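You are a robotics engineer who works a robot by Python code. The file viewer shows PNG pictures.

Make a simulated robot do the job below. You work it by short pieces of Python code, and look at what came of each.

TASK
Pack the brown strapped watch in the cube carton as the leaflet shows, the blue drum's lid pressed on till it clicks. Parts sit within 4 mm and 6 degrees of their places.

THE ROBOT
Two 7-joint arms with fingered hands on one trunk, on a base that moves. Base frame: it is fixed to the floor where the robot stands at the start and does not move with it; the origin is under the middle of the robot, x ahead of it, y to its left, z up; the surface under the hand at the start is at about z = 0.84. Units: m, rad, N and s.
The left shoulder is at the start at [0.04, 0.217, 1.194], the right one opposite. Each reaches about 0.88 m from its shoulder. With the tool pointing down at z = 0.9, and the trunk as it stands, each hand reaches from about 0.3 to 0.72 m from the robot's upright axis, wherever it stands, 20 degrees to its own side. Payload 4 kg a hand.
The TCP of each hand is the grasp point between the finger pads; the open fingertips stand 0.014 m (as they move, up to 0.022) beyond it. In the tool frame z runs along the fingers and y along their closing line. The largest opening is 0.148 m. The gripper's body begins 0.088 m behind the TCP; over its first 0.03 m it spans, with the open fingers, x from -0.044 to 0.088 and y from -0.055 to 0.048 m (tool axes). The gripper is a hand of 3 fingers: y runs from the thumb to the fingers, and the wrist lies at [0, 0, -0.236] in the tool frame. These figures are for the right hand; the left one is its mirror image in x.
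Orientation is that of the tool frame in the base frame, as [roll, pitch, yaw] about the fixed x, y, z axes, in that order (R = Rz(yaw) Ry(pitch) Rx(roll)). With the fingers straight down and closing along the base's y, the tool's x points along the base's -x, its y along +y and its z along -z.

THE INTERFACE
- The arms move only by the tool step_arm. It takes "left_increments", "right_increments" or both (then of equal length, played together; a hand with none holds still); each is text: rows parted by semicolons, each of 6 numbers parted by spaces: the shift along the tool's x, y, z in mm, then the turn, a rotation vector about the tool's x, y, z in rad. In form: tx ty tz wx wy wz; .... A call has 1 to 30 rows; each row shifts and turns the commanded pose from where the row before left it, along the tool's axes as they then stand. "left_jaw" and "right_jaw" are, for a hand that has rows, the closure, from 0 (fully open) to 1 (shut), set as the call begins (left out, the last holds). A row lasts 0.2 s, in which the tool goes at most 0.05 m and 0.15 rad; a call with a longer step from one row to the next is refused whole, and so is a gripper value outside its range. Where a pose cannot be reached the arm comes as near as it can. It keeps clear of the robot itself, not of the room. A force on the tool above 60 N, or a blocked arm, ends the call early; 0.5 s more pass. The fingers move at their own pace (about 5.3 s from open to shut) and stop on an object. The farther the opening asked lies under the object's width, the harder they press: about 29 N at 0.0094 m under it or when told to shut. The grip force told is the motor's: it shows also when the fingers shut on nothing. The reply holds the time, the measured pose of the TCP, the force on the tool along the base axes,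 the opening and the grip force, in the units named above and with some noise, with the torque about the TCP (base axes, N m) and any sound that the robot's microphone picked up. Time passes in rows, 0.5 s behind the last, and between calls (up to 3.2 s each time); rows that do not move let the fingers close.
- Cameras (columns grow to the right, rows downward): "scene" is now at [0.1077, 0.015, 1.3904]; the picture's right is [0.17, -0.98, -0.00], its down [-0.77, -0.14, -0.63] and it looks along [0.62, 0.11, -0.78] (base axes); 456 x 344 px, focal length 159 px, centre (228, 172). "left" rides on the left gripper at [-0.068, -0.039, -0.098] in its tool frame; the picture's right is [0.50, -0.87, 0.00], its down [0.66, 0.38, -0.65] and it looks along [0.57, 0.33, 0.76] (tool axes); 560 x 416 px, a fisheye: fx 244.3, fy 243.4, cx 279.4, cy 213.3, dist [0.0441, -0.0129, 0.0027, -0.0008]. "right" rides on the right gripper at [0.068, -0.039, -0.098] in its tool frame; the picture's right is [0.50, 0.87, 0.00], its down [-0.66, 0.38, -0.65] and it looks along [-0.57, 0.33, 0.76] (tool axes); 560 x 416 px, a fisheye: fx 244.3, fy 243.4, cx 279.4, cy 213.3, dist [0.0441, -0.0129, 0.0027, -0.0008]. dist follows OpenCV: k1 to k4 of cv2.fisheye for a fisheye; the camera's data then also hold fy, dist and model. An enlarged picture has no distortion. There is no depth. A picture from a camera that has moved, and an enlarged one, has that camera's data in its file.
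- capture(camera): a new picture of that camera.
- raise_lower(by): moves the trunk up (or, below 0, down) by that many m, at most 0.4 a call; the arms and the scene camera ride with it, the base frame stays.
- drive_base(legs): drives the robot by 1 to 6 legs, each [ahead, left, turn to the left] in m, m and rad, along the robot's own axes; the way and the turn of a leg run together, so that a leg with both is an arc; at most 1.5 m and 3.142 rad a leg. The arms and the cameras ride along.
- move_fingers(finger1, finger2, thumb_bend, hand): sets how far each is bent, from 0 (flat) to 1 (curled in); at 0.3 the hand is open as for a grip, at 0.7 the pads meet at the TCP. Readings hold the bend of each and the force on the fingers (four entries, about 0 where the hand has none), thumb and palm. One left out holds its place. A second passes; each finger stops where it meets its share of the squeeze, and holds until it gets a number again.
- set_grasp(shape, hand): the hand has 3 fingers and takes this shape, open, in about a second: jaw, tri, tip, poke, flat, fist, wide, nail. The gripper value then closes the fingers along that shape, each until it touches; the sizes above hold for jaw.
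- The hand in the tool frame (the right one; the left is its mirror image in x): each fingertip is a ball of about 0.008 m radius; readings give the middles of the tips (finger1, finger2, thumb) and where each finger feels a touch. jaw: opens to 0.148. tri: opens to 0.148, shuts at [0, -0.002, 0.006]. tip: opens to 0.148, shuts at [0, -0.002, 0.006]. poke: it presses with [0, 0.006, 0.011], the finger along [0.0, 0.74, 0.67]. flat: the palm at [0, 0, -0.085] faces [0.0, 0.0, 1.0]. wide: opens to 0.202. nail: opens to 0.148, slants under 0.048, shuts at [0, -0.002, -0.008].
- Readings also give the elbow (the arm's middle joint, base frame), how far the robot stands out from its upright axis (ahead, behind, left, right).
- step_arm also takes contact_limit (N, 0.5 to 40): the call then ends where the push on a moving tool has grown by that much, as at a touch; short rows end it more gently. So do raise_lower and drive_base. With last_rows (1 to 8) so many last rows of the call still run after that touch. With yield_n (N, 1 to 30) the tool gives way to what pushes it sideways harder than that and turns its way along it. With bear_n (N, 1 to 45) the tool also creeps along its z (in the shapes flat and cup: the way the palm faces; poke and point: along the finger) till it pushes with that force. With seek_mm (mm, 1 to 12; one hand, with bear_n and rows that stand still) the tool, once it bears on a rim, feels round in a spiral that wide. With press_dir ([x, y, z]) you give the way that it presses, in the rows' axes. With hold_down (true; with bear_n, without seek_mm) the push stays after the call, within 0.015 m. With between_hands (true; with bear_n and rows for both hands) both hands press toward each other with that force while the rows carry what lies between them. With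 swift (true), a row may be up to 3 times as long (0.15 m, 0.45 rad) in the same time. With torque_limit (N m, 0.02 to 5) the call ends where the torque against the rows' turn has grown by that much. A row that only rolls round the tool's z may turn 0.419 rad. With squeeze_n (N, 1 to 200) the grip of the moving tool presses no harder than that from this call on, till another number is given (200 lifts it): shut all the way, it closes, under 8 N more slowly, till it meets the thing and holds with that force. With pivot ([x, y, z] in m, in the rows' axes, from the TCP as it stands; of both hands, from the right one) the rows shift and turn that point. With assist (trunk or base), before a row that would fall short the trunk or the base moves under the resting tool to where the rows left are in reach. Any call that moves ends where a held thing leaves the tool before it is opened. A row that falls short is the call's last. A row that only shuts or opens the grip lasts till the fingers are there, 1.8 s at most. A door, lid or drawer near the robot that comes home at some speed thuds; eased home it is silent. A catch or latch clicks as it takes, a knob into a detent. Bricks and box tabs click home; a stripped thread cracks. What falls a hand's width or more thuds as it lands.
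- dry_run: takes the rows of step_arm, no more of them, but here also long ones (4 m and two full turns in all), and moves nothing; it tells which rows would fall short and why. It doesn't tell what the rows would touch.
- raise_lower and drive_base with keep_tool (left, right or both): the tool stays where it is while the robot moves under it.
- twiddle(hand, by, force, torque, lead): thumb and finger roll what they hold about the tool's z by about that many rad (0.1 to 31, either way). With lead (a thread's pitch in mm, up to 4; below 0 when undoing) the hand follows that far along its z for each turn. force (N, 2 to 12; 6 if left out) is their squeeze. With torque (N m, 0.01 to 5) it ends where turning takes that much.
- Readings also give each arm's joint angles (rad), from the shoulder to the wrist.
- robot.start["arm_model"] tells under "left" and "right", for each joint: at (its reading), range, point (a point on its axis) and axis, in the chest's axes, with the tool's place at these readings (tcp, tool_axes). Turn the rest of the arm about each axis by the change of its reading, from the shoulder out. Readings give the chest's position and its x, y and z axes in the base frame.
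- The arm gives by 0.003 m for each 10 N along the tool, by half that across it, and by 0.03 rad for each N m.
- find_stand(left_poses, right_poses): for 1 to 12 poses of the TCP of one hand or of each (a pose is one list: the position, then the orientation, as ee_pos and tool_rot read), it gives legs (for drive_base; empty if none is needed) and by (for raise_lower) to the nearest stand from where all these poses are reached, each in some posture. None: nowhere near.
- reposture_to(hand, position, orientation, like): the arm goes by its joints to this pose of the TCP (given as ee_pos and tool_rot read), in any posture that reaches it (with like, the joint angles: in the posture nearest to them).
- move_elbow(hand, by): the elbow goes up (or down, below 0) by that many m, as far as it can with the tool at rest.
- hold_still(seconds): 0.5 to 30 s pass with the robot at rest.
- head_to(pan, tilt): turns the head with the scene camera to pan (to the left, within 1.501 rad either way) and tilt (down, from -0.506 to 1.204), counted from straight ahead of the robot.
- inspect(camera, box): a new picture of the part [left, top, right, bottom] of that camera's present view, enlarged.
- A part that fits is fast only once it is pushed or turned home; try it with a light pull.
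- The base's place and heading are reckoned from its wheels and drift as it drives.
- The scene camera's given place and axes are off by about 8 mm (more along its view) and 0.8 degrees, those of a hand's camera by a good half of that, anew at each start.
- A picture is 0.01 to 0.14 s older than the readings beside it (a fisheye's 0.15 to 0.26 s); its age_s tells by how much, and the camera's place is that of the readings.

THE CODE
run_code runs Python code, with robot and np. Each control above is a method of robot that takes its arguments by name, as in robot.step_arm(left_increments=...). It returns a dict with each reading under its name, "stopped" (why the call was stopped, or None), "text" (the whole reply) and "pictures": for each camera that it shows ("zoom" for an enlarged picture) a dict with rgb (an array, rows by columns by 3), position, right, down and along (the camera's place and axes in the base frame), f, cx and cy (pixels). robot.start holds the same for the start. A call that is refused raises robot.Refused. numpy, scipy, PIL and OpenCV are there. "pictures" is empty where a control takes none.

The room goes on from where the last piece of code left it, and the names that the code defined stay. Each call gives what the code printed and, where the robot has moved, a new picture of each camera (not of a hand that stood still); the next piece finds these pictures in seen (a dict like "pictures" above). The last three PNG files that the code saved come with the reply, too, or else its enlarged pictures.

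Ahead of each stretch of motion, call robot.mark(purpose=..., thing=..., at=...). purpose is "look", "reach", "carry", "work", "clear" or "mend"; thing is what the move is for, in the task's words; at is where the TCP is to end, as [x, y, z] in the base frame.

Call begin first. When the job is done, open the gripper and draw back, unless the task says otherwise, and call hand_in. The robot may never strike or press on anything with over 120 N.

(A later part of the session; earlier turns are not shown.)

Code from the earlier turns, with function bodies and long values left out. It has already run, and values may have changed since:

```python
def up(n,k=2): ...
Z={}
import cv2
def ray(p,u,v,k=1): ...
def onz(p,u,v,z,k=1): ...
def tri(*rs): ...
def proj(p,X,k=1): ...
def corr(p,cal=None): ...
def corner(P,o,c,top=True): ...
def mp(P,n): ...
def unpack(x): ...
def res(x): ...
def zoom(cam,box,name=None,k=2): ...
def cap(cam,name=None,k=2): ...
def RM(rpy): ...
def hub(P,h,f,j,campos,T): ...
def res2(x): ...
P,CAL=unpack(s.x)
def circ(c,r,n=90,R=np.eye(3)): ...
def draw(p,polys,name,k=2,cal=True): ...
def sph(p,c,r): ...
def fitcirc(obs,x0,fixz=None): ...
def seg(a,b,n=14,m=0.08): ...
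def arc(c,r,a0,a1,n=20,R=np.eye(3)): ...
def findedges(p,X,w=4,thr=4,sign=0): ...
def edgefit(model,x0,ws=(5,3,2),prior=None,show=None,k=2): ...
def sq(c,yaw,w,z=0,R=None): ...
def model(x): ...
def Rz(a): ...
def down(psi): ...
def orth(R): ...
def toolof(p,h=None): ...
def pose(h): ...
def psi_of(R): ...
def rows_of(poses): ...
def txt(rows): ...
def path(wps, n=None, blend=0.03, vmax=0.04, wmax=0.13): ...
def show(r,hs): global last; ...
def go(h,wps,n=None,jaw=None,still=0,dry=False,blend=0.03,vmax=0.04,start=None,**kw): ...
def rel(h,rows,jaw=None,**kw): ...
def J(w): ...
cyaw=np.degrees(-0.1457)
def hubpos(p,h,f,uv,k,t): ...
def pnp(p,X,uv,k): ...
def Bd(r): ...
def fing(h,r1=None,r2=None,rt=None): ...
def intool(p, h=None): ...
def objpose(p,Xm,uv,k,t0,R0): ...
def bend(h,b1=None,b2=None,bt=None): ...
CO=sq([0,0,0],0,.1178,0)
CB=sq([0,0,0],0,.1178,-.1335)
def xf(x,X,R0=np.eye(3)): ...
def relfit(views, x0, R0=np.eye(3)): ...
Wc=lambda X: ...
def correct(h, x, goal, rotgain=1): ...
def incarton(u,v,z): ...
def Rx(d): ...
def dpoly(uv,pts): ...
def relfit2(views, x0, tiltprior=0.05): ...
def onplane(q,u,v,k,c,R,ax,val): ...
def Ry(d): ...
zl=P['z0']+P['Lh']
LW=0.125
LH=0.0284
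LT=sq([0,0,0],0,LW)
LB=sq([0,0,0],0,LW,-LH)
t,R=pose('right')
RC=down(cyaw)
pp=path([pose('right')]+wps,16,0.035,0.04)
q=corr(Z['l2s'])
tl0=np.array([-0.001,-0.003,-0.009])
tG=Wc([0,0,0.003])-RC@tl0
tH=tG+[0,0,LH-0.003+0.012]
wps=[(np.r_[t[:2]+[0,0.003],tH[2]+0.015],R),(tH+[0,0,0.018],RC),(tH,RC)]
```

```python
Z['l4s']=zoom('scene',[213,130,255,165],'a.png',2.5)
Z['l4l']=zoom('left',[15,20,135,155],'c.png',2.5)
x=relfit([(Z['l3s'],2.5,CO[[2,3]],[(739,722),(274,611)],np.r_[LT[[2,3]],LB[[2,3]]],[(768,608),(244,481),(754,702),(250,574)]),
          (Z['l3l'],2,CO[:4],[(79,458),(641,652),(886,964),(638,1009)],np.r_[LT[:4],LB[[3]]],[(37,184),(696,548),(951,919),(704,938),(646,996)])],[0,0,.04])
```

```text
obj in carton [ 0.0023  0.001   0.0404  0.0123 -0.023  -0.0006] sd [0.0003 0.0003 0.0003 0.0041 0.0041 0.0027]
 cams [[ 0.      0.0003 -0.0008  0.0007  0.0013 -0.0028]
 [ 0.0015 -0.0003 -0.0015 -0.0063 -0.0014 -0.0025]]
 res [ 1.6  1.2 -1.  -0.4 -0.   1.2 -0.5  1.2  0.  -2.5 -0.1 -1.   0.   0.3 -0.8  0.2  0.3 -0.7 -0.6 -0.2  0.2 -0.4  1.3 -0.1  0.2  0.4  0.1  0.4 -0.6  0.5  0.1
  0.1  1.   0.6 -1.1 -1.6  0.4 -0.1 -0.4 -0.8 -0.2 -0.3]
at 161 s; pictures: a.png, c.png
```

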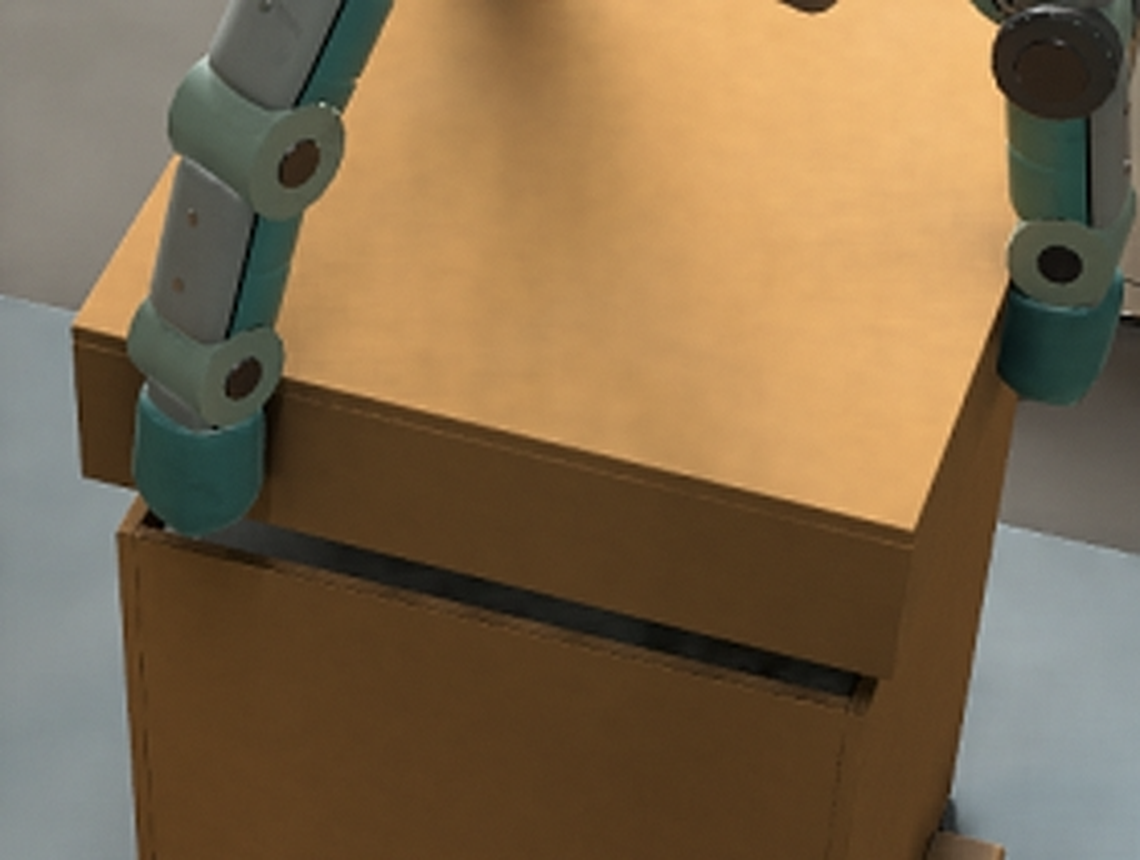

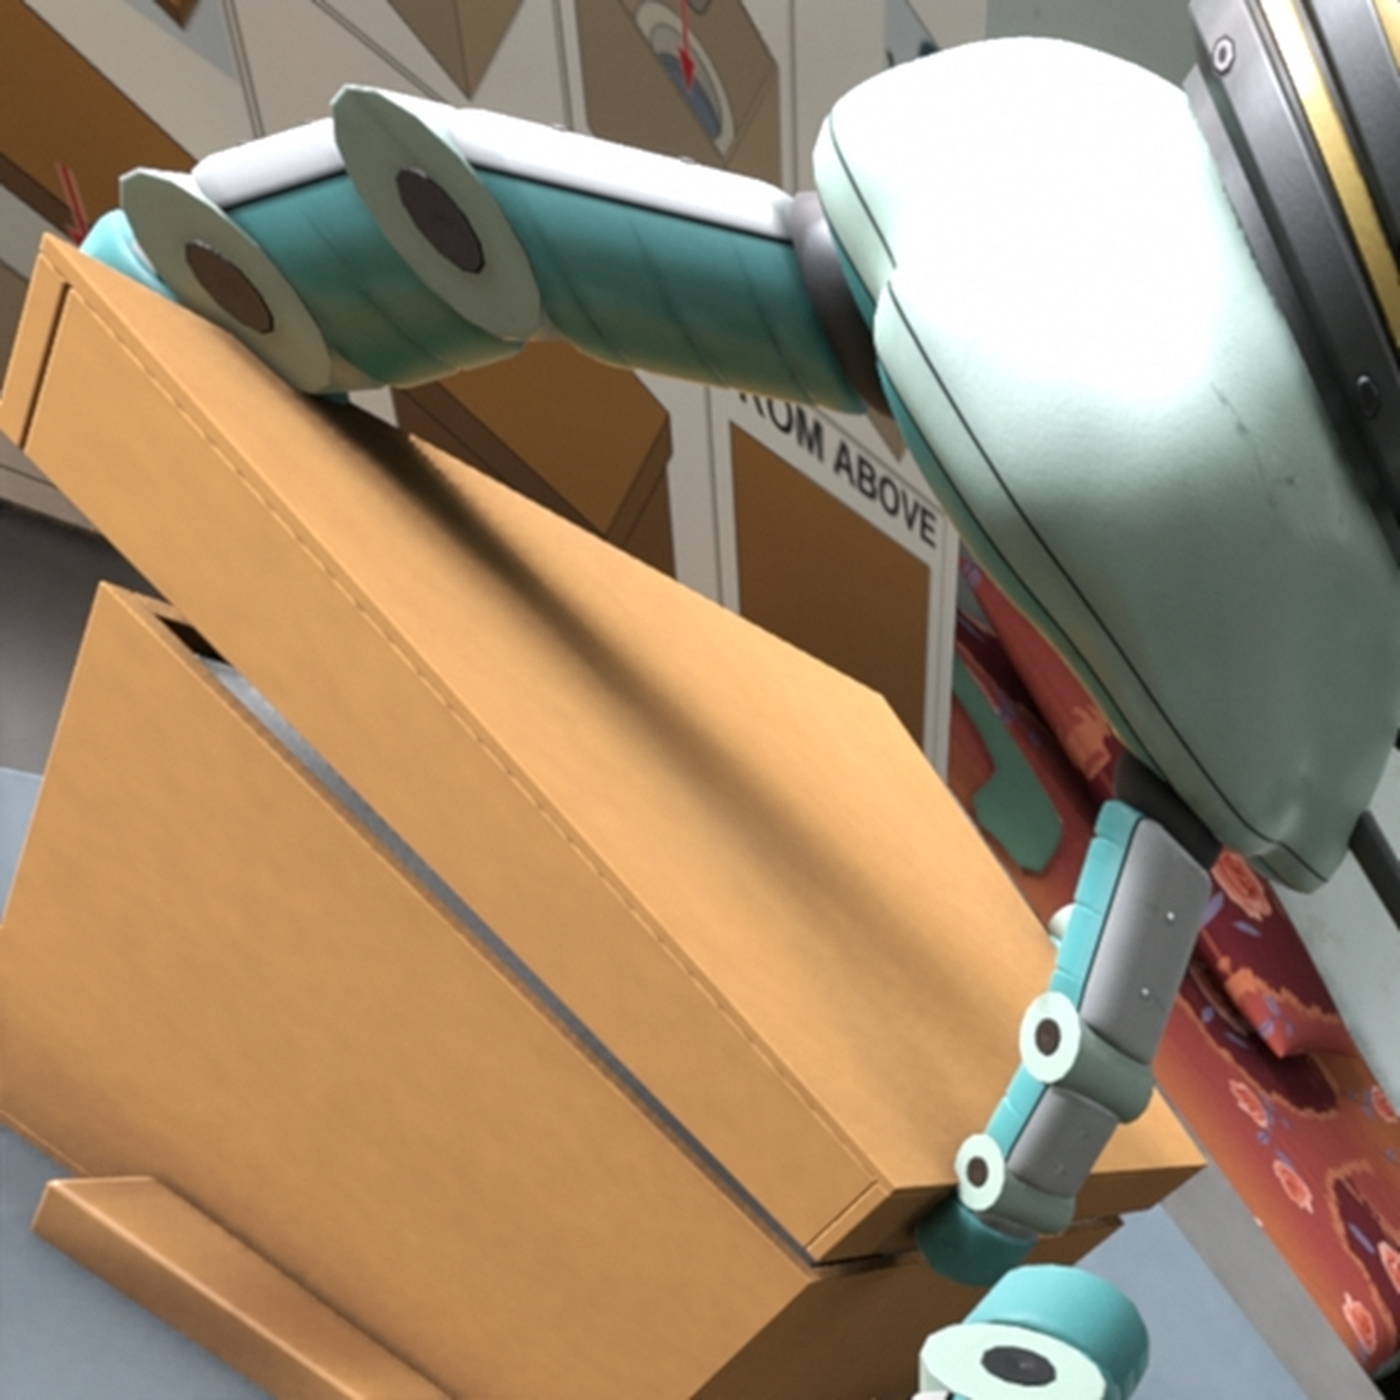

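```python
for LW_,LH_ in ((0.125,0.0284),(0.1254,0.029),(0.125,0.029)):
    LT=sq([0,0,0],0,LW_);LB=sq([0,0,0],0,LW_,-LH_)
    x=relfit([(Z['l4s'],2.5,CO[[2,3]],[(866,714),(118,533)],np.r_[LT[[2,3]],LB[[2,3]]],[(914,531),(71,327),(891,680),(83,475)]),
          (Z['l4l'],2.5,CO[[0,2,3]],[(103,580),(1124,1222),(808,1280)],np.r_[LT[:4],LB[[2,3]]],[(47,232),(881,693),(1204,1165),(891,1189),(1152,1208),(817,1263)])],[0,0,.04])
    print('bottom centre',xf(x,[[0,0,-LH_]]))
print(pose('right'))
```

```text
obj in carton [ 0.0026  0.0009  0.0401  0.0145 -0.022   0.002 ] sd [0.0002 0.0002 0.0003 0.0033 0.0033 0.0023]
 cams [[-0.0007  0.0003 -0.0002  0.0016  0.0026 -0.0034]
 [ 0.0014 -0.0003 -0.0011 -0.0122 -0.004  -0.0052]]
 res [ 1.4  1.2 -0.8  0.2 -0.5  1.6  1.   1.4 -0.5 -3.3 -0.5 -1.3 -0.7  0.3 -0.2  0.4  0.7 -0.8 -0.8 -0.5  1.9 -0.2  0.3 -0.1 -0.4  1.   0.5  0.8  1.1 -0.1  1.4
  1.1 -2.2 -0.3 -0.7 -2.3  0.3 -0.1 -0.3 -1.5 -0.5 -0.6]
bottom centre [[0.0032 0.0013 0.0117]]
obj in carton [ 0.0027  0.0007  0.0402  0.0119 -0.019  -0.0008] sd [0.0002 0.0002 0.0003 0.0033 0.0033 0.0023]
 cams [[-0.0002  0.0004 -0.0005  0.0009  0.0006 -0.0038]
 [ 0.0017 -0.0007 -0.0016 -0.0104 -0.0057 -0.0028]]
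 res [ 0.8  0.8 -0.6 -0.1 -0.1  0.8  0.5  0.5 -0.1 -2.  -0.5 -0.2 -0.2  0.4 -0.5  0.2  0.1 -0.9 -0.6 -0.1  1.  -0.4  0.5 -0.2 -0.5  0.7  0.7  0.8  1.6 -0.3  1.6
  0.7 -2.4  0.1 -1.2 -1.7  0.4 -0.2 -0.4 -1.3 -0.7 -0.3]
bottom centre [[0.0033 0.001  0.0112]]
obj in carton [ 0.0026  0.0009  0.0403  0.0141 -0.0211  0.002 ] sd [0.0002 0.0002 0.0003 0.0033 0.0033 0.0023]
 cams [[-0.0006  0.0003 -0.0002  0.0019  0.0005 -0.0032]
 [ 0.0014 -0.0004 -0.0012 -0.0121 -0.0035 -0.0051]]
 res [ 1.3  1.1 -0.7 -0.1 -0.4  0.7  0.9  0.6 -0.7 -2.3 -0.4 -0.2 -0.6  0.3 -0.2  0.5  0.1 -0.8 -0.8 -0.2  1.8 -0.2  0.2 -0.1 -0.3  0.8  0.5  0.6  1.4 -0.5  1.8
  0.7 -2.6  0.  -1.2 -1.7  0.4 -0.1 -0.3 -1.5 -0.4 -0.6]
bottom centre [[0.0032 0.0013 0.0113]]
(array([0.5812, 0.0756, 1.0217]), array([[-0.9893,  0.1458,  0.0037],
       [ 0.1457,  0.9893, -0.0026],
       [-0.004 , -0.0021, -1.    ]]))
at 161 s; pictures: none, as the robot has not moved
```

```python
LW=0.1254;LH=0.029;LT=sq([0,0,0],0,LW);LB=sq([0,0,0],0,LW,-LH)
x=np.array([0.0027,0.0008,0.0402,0.012,-0.019,0.])
p1,R1=correct('right',x,[0,0,0.0322],1)
r=go('right',[(p1,R1)],n=3,still=2)
Z['l5s']=zoom('scene',[213,130,255,165],'a.png',2.5)
Z['l5l']=zoom('left',[15,20,135,155],'c.png',2.5)
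```

```text
t 162.4 stopped: None ["right joints allow a turn about the tool's z of: [1.047, -5.061]"]
right [0.5777, 0.0741, 1.0139] psi -8.3 F [-0.1, -0.4, -0.6] M [-0.02, 0.0, 0.03] w 0.1408 g 14.1 bend [0.32, 0.31, 0.33] ff [15.0, 15.1, 0.1, 0.0, 8.7, 0.1]
  tips [[0.0681, 0.0382, 0.0075], [-0.0704, 0.038, 0.0055], [-0.0007, -0.0708, 0.0077]] q [1.714, -0.127, -1.656, 0.845, -2.025, 1.953, 2.047] {'right_mean force': [0.26, -0.08, 0.17], 'right_touch': [[0.0623, 0.0382, -0.0063], [-0.0644, 0.0392, -0.0074], [0.0001, -0.0658, 0.0032]], "right joints allow a turn about the tool's z of": [1.047, -5.061]}
at 162 s; pictures: scene, right, a.png, c.png
```

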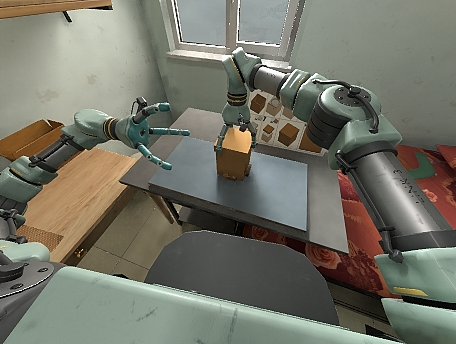

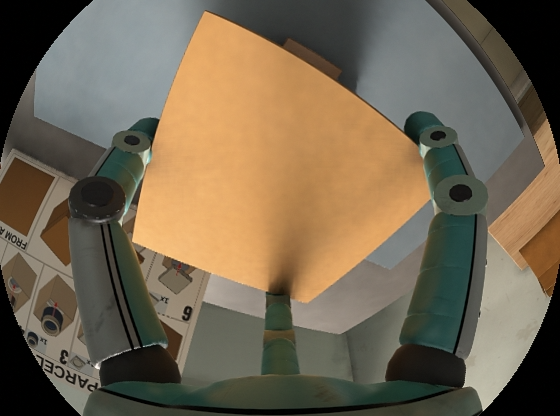

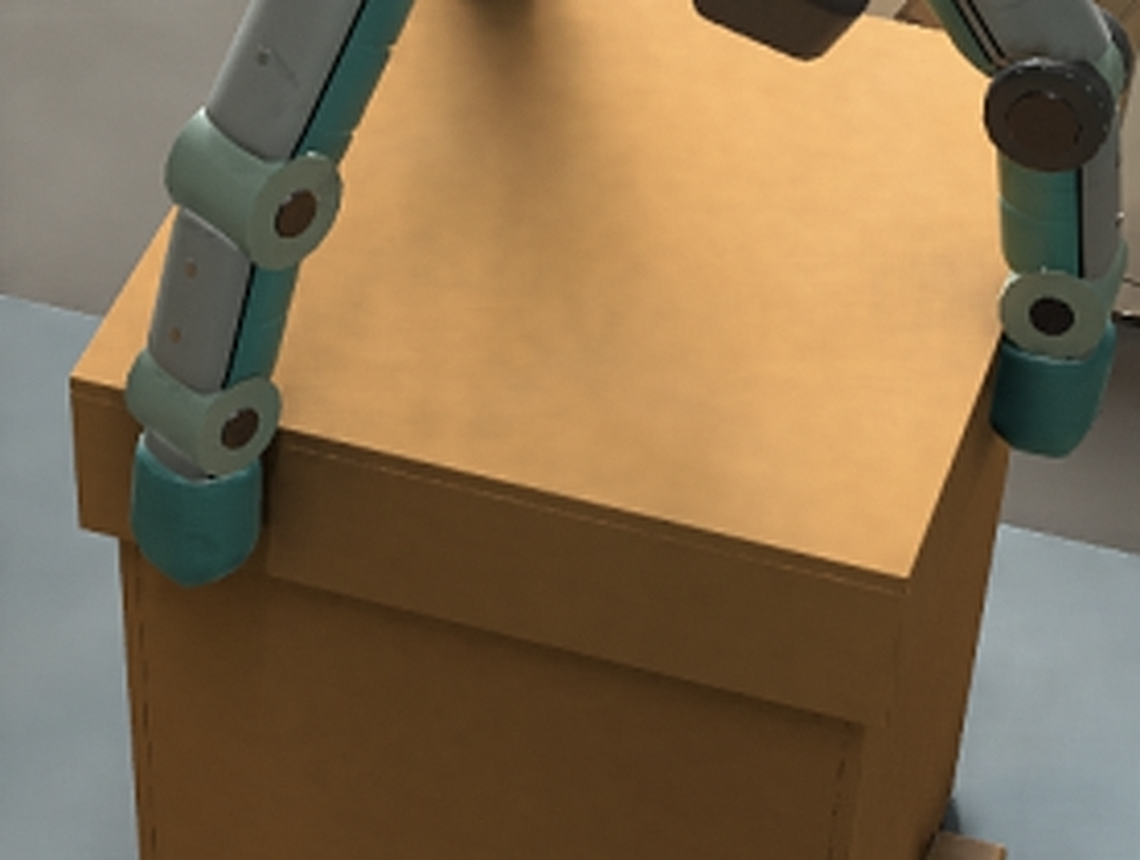

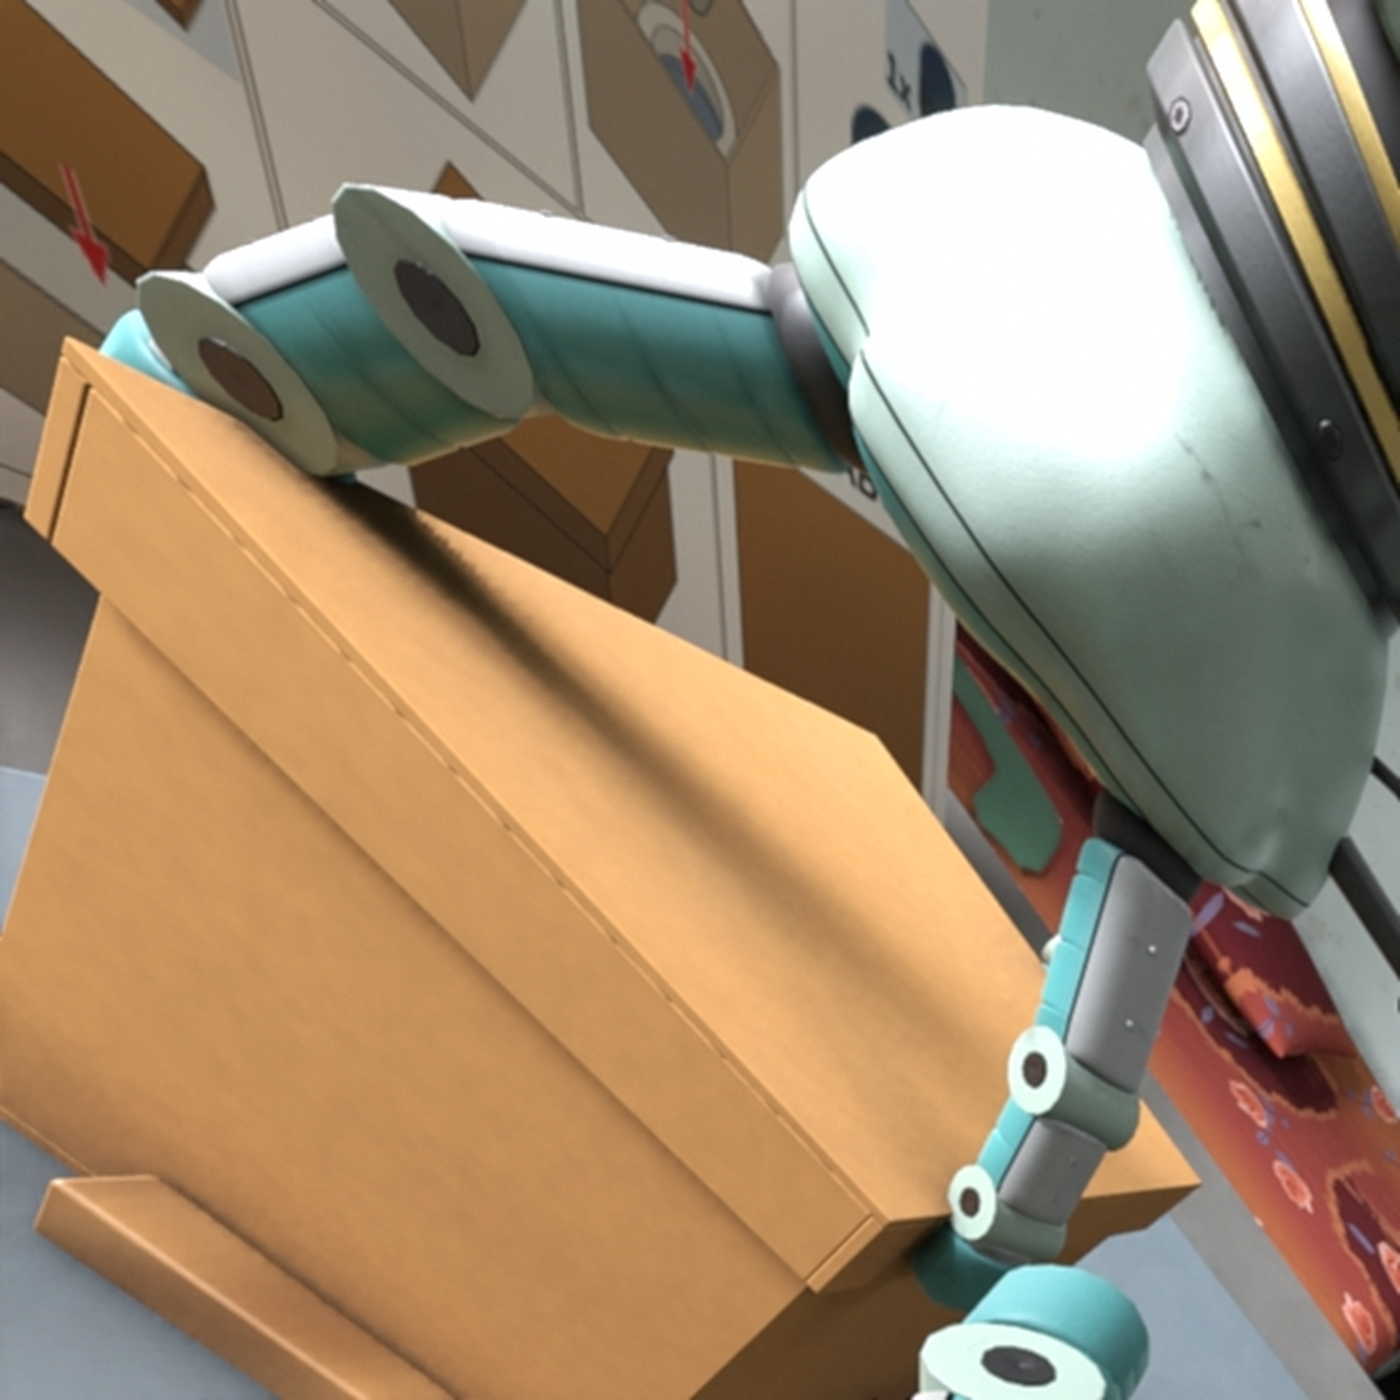

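```python
def shift(a,b,box,k=2.5):
    l,t_,r_,b_=[int(v/k) for v in box]
    g=lambda p:cv2.cvtColor(p['rgb'],cv2.COLOR_RGB2GRAY)[t_:b_,l:r_].astype(np.float32)
    w=np.eye(2,3,dtype=np.float32);_,w=cv2.findTransformECC(g(a),g(b),w,cv2.MOTION_TRANSLATION);return w[:,2]*k
dl=shift(Z['l4l'],Z['l5l'],[0,1000,400,1400]);ds=shift(Z['l4s'],Z['l5s'],[900,760,1140,860]);print(dl,ds,shift(Z['l4l'],Z['l5l'],[1200,1000,1400,1400]))
x=relfit([(Z['l4s'],2.5,CO[[2,3]],np.array([(866,714),(118,533)])+ds,np.r_[LT[[2,3]],LB[[2,3]]],[(909,578),(69,376),(886,728),(80,526)]),
          (Z['l4l'],2.5,CO[[0,2,3]],np.array([(103,580),(1124,1222),(808,1280)])+dl,np.r_[LT[:4],LB[[0,2,3]]],[(67,337),(875,735),(1201,1184),(890,1222),(23,517),(1149,1226),(816,1293)])],[0,0,.03])
print('bottom centre',xf(x,[[0,0,-LH]]))
```

```text
[ 3.0075 -0.9118] [ 1.3274 -0.5119] [-0.0749  0.1473]
obj in carton [-0.0001  0.0005  0.0316  0.0073  0.0084 -0.0003] sd [0.0002 0.0002 0.0003 0.0033 0.0031 0.0023]
 cams [[-0.0004  0.0002 -0.0001  0.0014  0.0017 -0.0027]
 [ 0.0012 -0.0004 -0.0008 -0.0101 -0.0051 -0.0044]]
 res [ 1.4  0.4 -0.8 -0.3 -0.5  0.8  0.8  0.9 -0.6 -1.6 -0.3 -0.4 -0.4  0.2 -0.1  0.3  0.4 -0.7 -0.4 -0.2  0.5  0.5  0.   0.4 -1.2  0.6 -0.3  0.1  0.4 -0.4 -0.1
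 -0.2  1.6 -0.9 -1.7  1.3  0.9 -0.5  0.3 -0.1 -0.2 -1.3 -0.6 -0.6]
bottom centre [[-0.0003  0.0007  0.0026]]
at 162 s; pictures: none, as the robot has not moved
```

```python
pa,Ra=correct('right',x,[0,0,0.0295],0.6)
pb,Rb=correct('right',x,[0,0,0.0005],0.6)
wp=[pose('right'),(pa,Ra)]+[(pa+(pb-pa)*f,Ra) for f in (0.08,0.18,0.33,0.5,0.67,0.8,0.9,0.96,1.0)]
rows=rows_of(wp);print(np.round(rows,3))
r=show(robot.step_arm(right_increments=txt(rows),contact_limit=3.5),['right'])
Z['l6s']=zoom('scene',[213,130,255,165],'a.png',2.5)
Z['l6l']=zoom('left',[15,20,135,155],'c.png',2.5)
```

```text
[[-0.136 -0.476  2.119  0.004 -0.005 -0.   ]
 [-0.023  0.033  2.32   0.     0.     0.   ]
 [-0.029  0.041  2.9    0.     0.     0.   ]
 [-0.044  0.062  4.349  0.     0.     0.   ]
 [-0.05   0.07   4.929  0.     0.     0.   ]
 [-0.05   0.07   4.929  0.     0.     0.   ]
 [-0.038  0.054  3.769  0.     0.     0.   ]
 [-0.029  0.041  2.9    0.     0.     0.   ]
 [-0.018  0.025  1.74   0.     0.     0.   ]
 [-0.012  0.016  1.16   0.     0.     0.   ]]
t 165.0 stopped: None ["right joints allow a turn about the tool's z of: [1.047, -5.061]"]
right [0.577, 0.0727, 0.9853] psi -8.3 F [-0.3, 0.6, 3.1] M [-0.05, -0.09, 0.03] w 0.1406 g 13.6 bend [0.32, 0.31, 0.33] ff [15.0, 15.4, 0.0, 0.1, 8.1, 0.1]
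  tips [[0.0684, 0.0392, 0.0067], [-0.0704, 0.038, 0.0055], [-0.0007, -0.0708, 0.0077]] q [1.662, -0.117, -1.662, 0.88, -2.046, 1.899, 2.096] {'right_touch': [[0.0618, 0.0376, -0.0058], [-0.0643, 0.0391, -0.0073], [-0.0006, -0.065, 0.0026]], "right joints allow a turn about the tool's z of": [1.047, -5.061]}
at 165 s; pictures: scene, right, a.png, c.png
```

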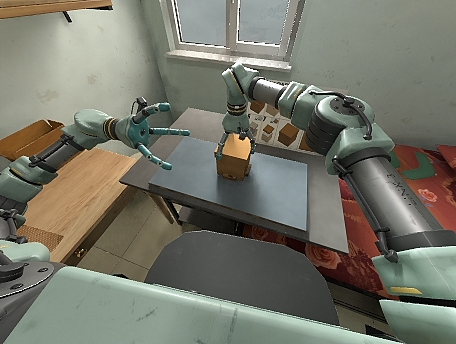

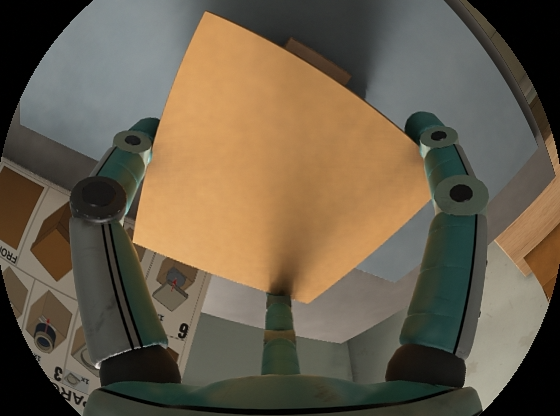

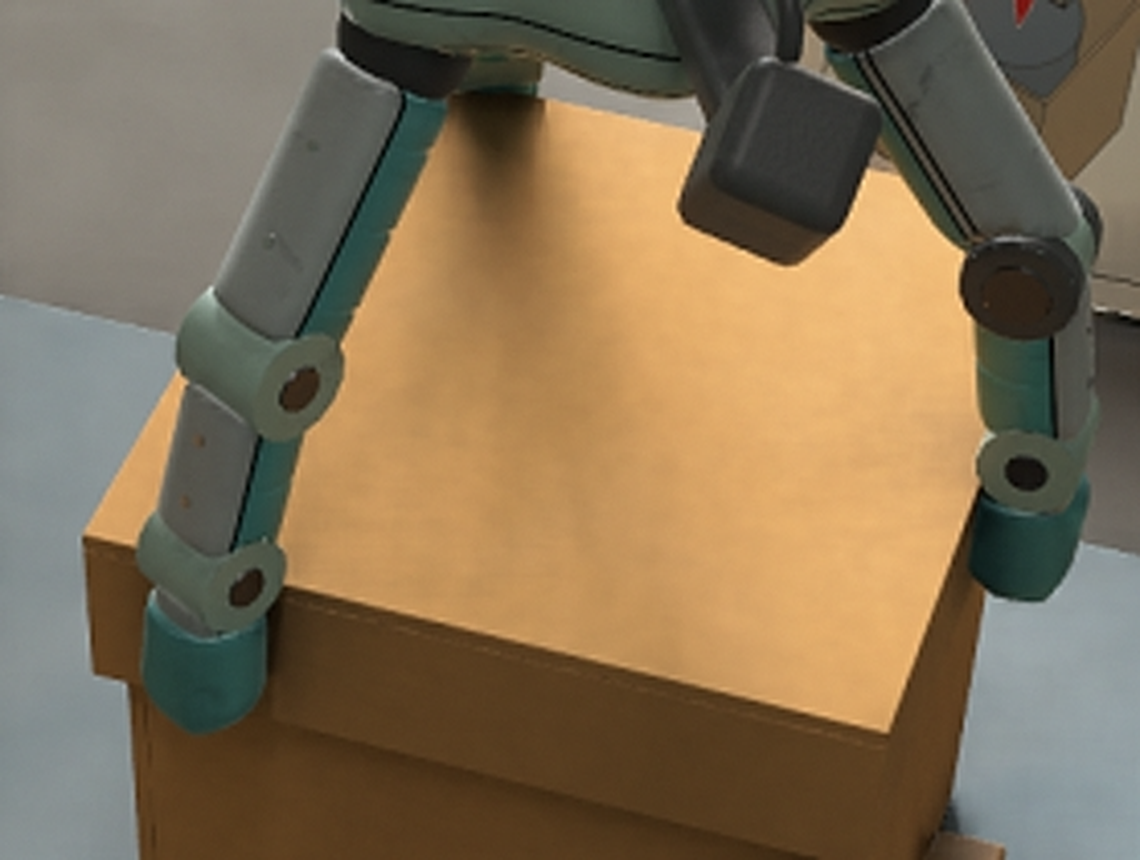

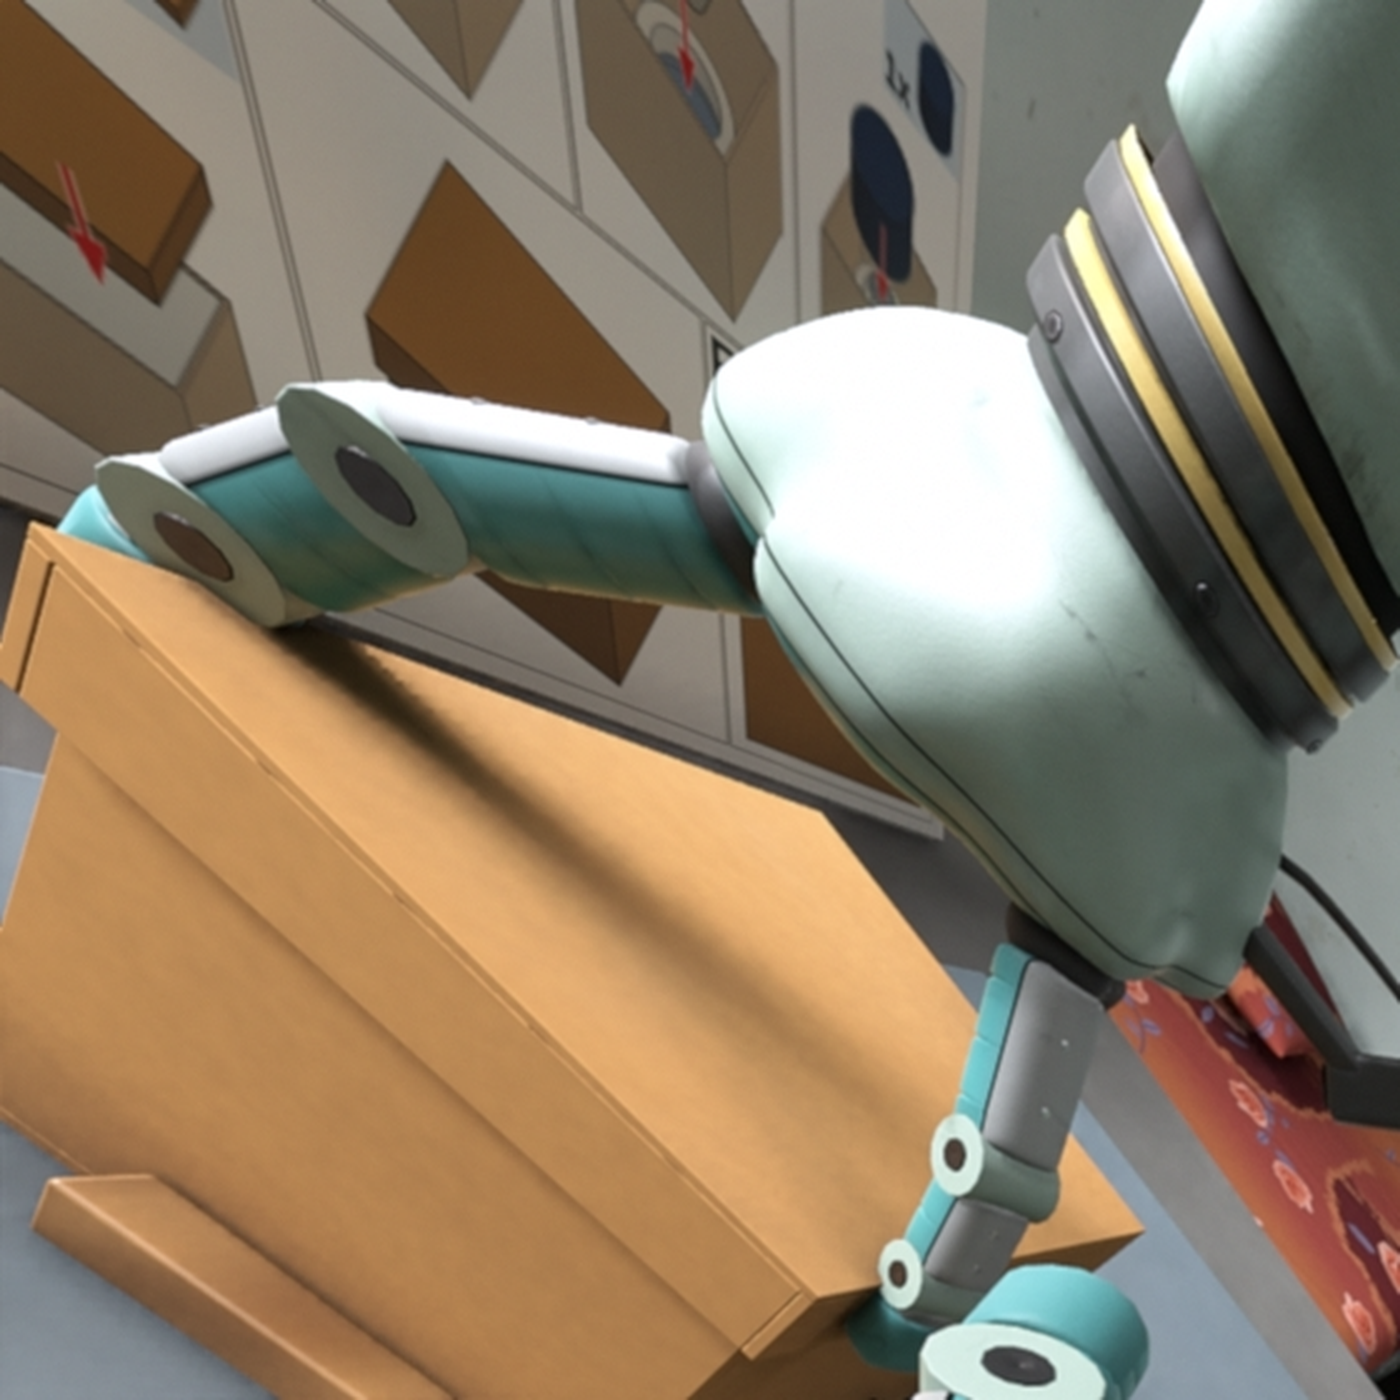

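```python
dl=shift(Z['l4l'],Z['l6l'],[0,1000,400,1400]);ds=shift(Z['l4s'],Z['l6s'],[940,760,1140,860]);print(dl,ds)
x=relfit([(Z['l4s'],2.5,CO[[2,3]],np.array([(866,714),(118,533)])+ds,np.r_[LT[[2,3]],LB[[3]]],[(889,734),(82,535),(93,675)]),
          (Z['l4l'],2.5,CO[[0,2,3]],np.array([(103,580),(1124,1222),(808,1280)])+dl,np.r_[LT[:4],LB[[3]]],[(31,521),(819,811),(1144,1231),(821,1297),(750,1359)])],[0,0,.003])
if x[2]<0.0045:
    t,R=pose('right')
    tE=np.array([0.47,-0.12,1.10])
    robot.mark(purpose='clear',thing='carton lid',at=[float(v) for v in tE])
    r=rel('right',[[0,0,0]],jaw=0.1)
```

```text
[ 0.0828 -1.8781] [0.2293 1.0426]
obj in carton [-0.0008  0.0002  0.0022  0.0063 -0.0037  0.0053] sd [0.0002 0.0002 0.0003 0.0037 0.0038 0.0025]
 cams [[-0.0002  0.0004 -0.0006  0.0002  0.0011 -0.0029]
 [ 0.0016 -0.0005 -0.0015 -0.0047 -0.0056 -0.005 ]]
 res [ 1.3 -0.  -0.4 -0.3 -0.6 -0.3  0.3  1.8 -0.6 -1.4 -0.2  0.4 -0.6  0.1  0.3 -0.7 -0.5 -0.2  0.7  1.5  0.2  0.4  0.5 -0.1 -0.5  0.1 -0.5 -0.5 -1.4 -0.2  1.6
 -0.7  0.4 -0.1 -0.4 -0.6 -0.7 -0.6]
t 166.6 stopped: None ["right joints allow a turn about the tool's z of: [1.047, -5.061]"]
right [0.578, 0.0705, 0.9821] psi -8.3 F [0.1, 0.3, -0.2] M [-0.03, 0.04, 0.0] w 0.1805 g 0.1 bend [0.16, 0.15, 0.1] ff [0.0, 0.0, 0.1, 0.0, 0.0, 0.0]
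  tips [[0.0864, 0.0489, -0.0045], [-0.0866, 0.0508, -0.0052], [-0.0001, -0.0994, -0.0061]] q [1.66, -0.115, -1.662, 0.88, -2.046, 1.899, 2.094] {'right_mean force': [-0.17, 0.24, 1.04], "right joints allow a turn about the tool's z of": [1.047, -5.061]}
at 167 s; pictures: scene, right
```

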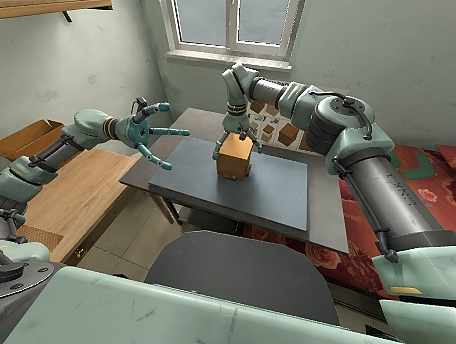

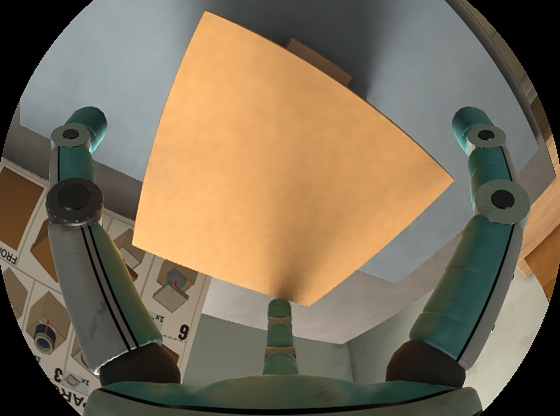

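```python
t,R=pose('right')
wps=[(t+[0,0,0.07],R),(tE,R)]
go('right',wps,dry=True)
r=go('right',wps,n=11,jaw=0,still=1)
Z['e1']=zoom('scene',[205,125,265,190],'a.png',2.5)
Z['e2']=zoom('left',[0,30,140,175],'c.png',2)
Z['e3']=zoom('scene',[110,70,350,260],'b.png',2.5)
```

```text
11 every row is in reach
right fingertips at the last pose, as now bent (base frame): [[0.392, -0.059, 1.105], [0.562, -0.084, 1.104], [0.455, -0.218, 1.107]]
t 169.2 stopped: None ["right joints allow a turn about the tool's z of: [1.222, -5.236]"]
right [0.4693, -0.1196, 1.0986] psi -8.3 F [0.6, -0.4, 0.6] M [0.0, 0.04, 0.0] w 0.2008 g 0.2 bend [0.06, 0.05, 0.0] ff [0.1, 0.0, 0.1, 0.1, 0.0, 0.0]
  tips [[0.0944, 0.0541, -0.0107], [-0.0951, 0.0554, -0.0117], [-0.001, -0.109, -0.0141]] q [1.899, 0.52, -1.576, 1.758, -1.957, 2.075, 2.267] {"right joints allow a turn about the tool's z of": [1.222, -5.236]}
at 169 s; pictures: scene, right, a.png, c.png, b.png
```

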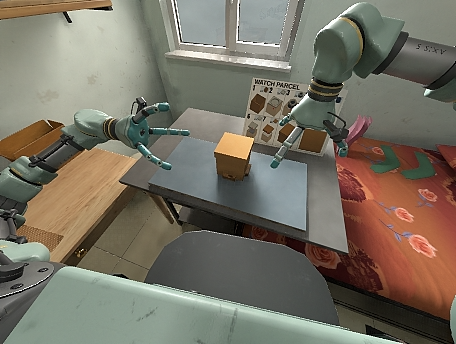

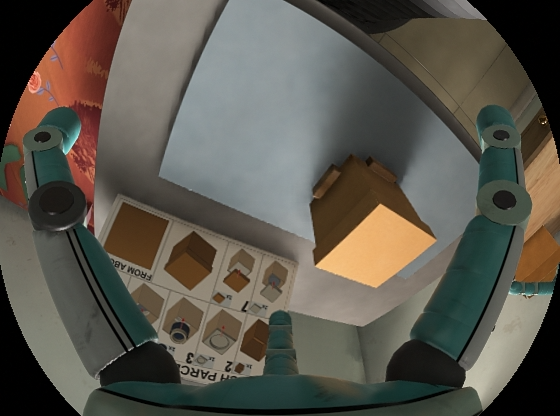

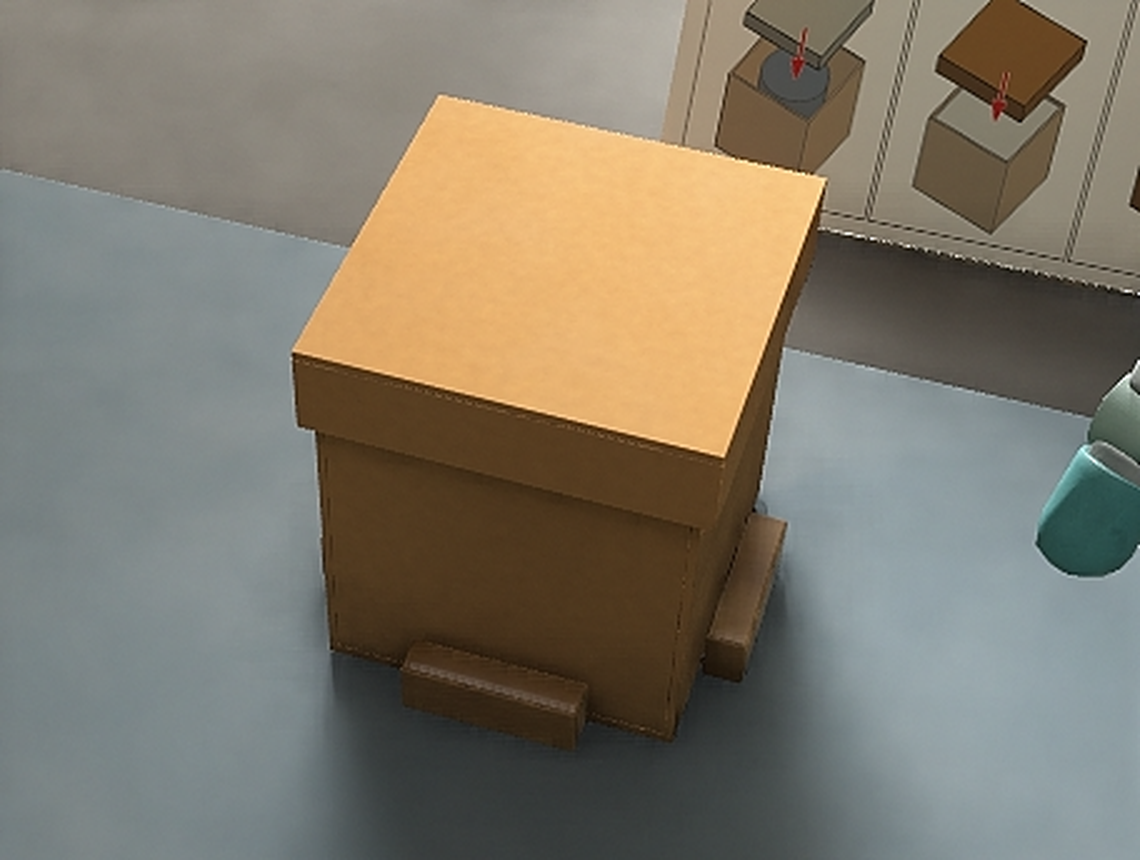

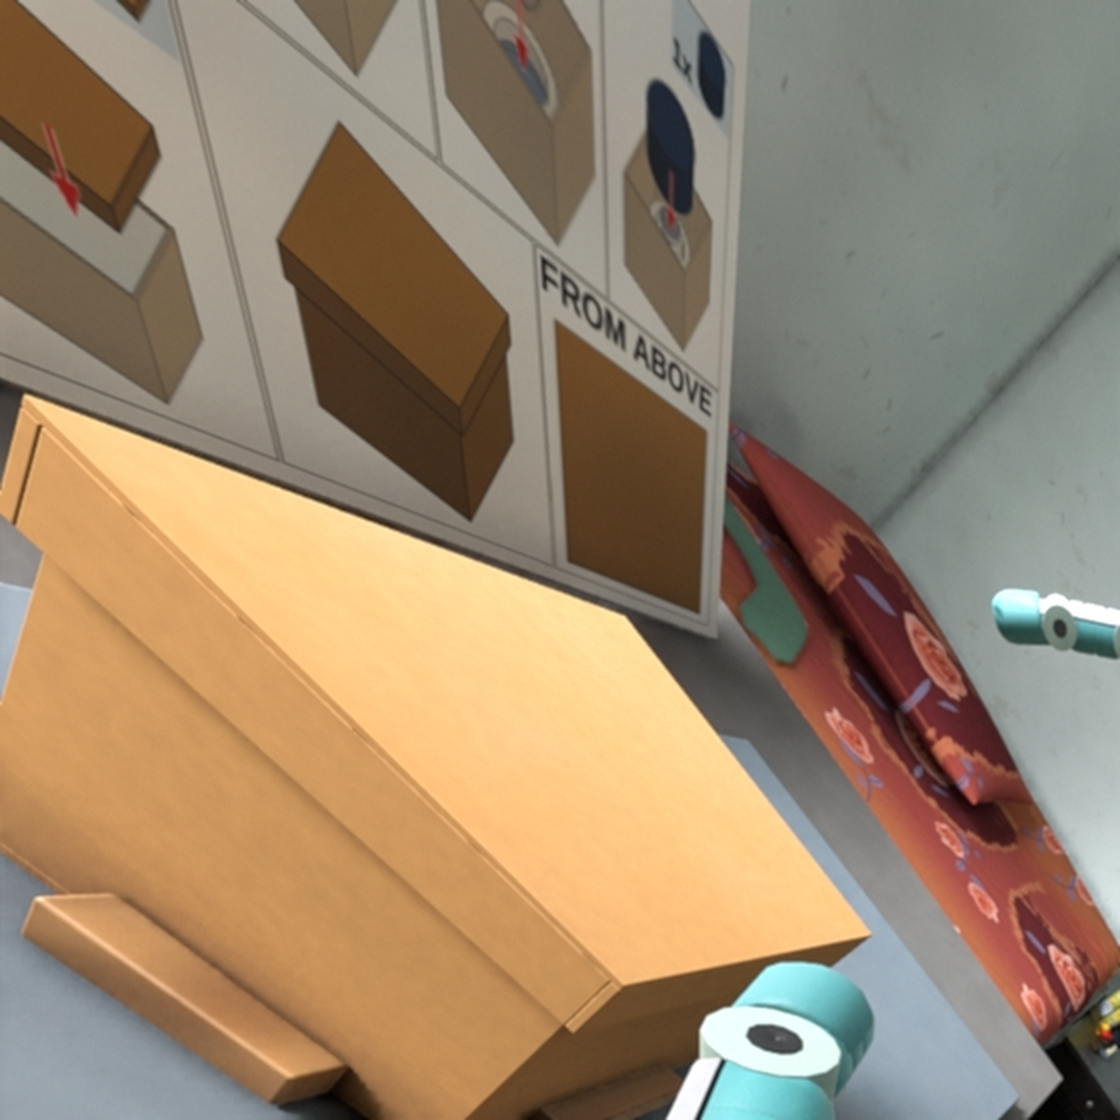

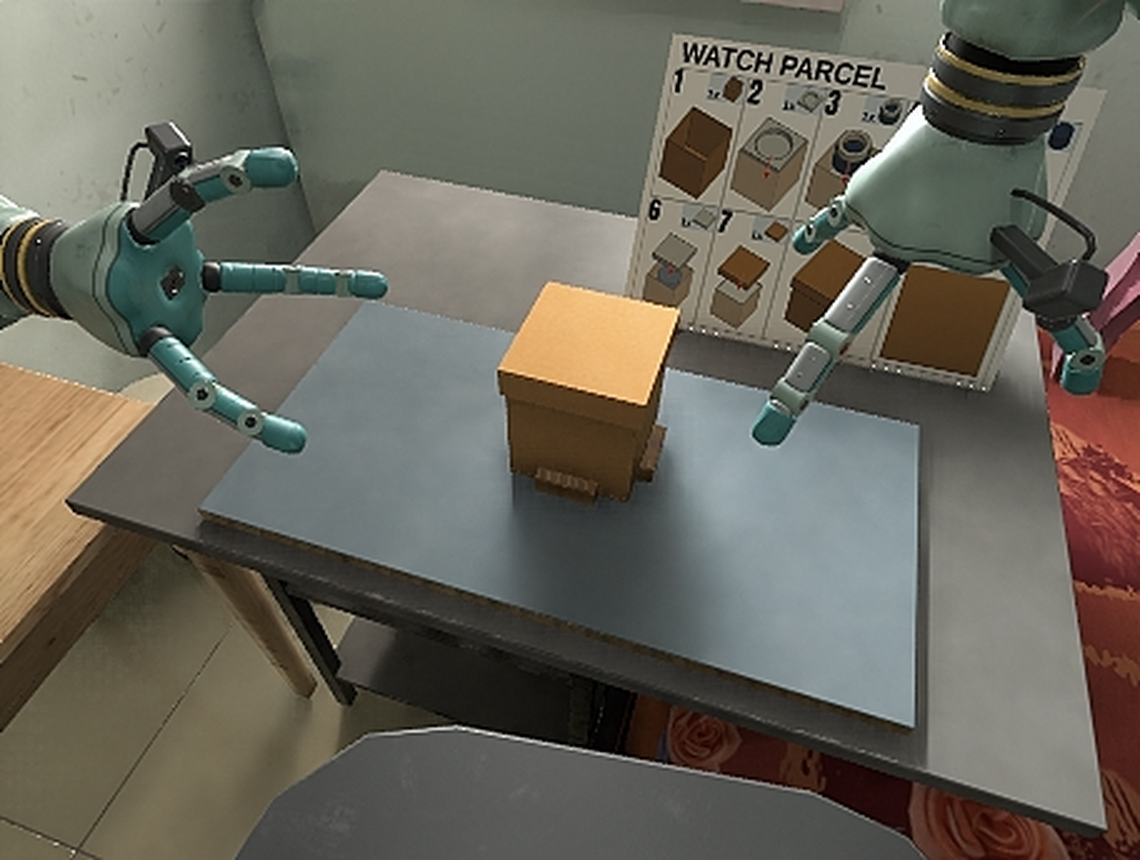

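```python
Z['e4']=zoom('left',[15,20,135,155],'c.png',2.5)
dl=shift(Z['l4l'],Z['e4'],[0,1000,400,1400]);print(dl)
def tr(pa,pb,uv,ka,kb):
    return np.array([proj(pb,[pb['position']+ray(pa,u,v,ka)[1]],kb)[0] for u,v in uv])
uv=tr(Z['e2'],Z['e4'],[(25,394),(626,616),(871,936),(621,985),(572,1032)],2,2.5);print(uv)
x=relfit([(Z['e1'],2.5,CB[[2,3]],[(674,742),(331,650)],LT[:4],[(439,95),(828,178),(726,458),(292,352)]),
          (Z['l4l'],2.5,CO[[0,2,3]],np.array([(103,580),(1124,1222),(808,1280)])+dl,np.r_[LT[:4],LB[[3]]],uv)],[0,0,.003])
```

```text
[-2.0781 -1.3465]
[[  32.8195  517.9688]
 [ 823.0571  809.8421]
 [1145.1918 1230.6196]
 [ 816.4366 1295.068 ]
 [ 751.9956 1356.8768]]
obj in carton [-0.0011  0.0003  0.0035 -0.0019 -0.0031 -0.0015] sd [0.0003 0.0003 0.0004 0.0042 0.004  0.0026]
 cams [[-0.0004 -0.0004 -0.0003  0.0043  0.0013 -0.0019]
 [ 0.002  -0.0008 -0.0022 -0.0039 -0.0067 -0.0034]]
 res [ 0.6  0.5  0.5 -0.4 -0.1 -0.3 -0.7 -0.1 -0.3 -0.1 -0.1  0.2 -0.4 -0.4 -0.3  1.1  0.3 -0.5 -0.6 -0.1  0.7  1.   0.6  0.   0.4  0.2 -0.4  0.1  0.1 -0.8  0.1
 -0.1 -0.6 -0.4  0.5 -0.2 -0.6 -0.5 -0.8 -0.4]
at 169 s; pictures: c.png
```

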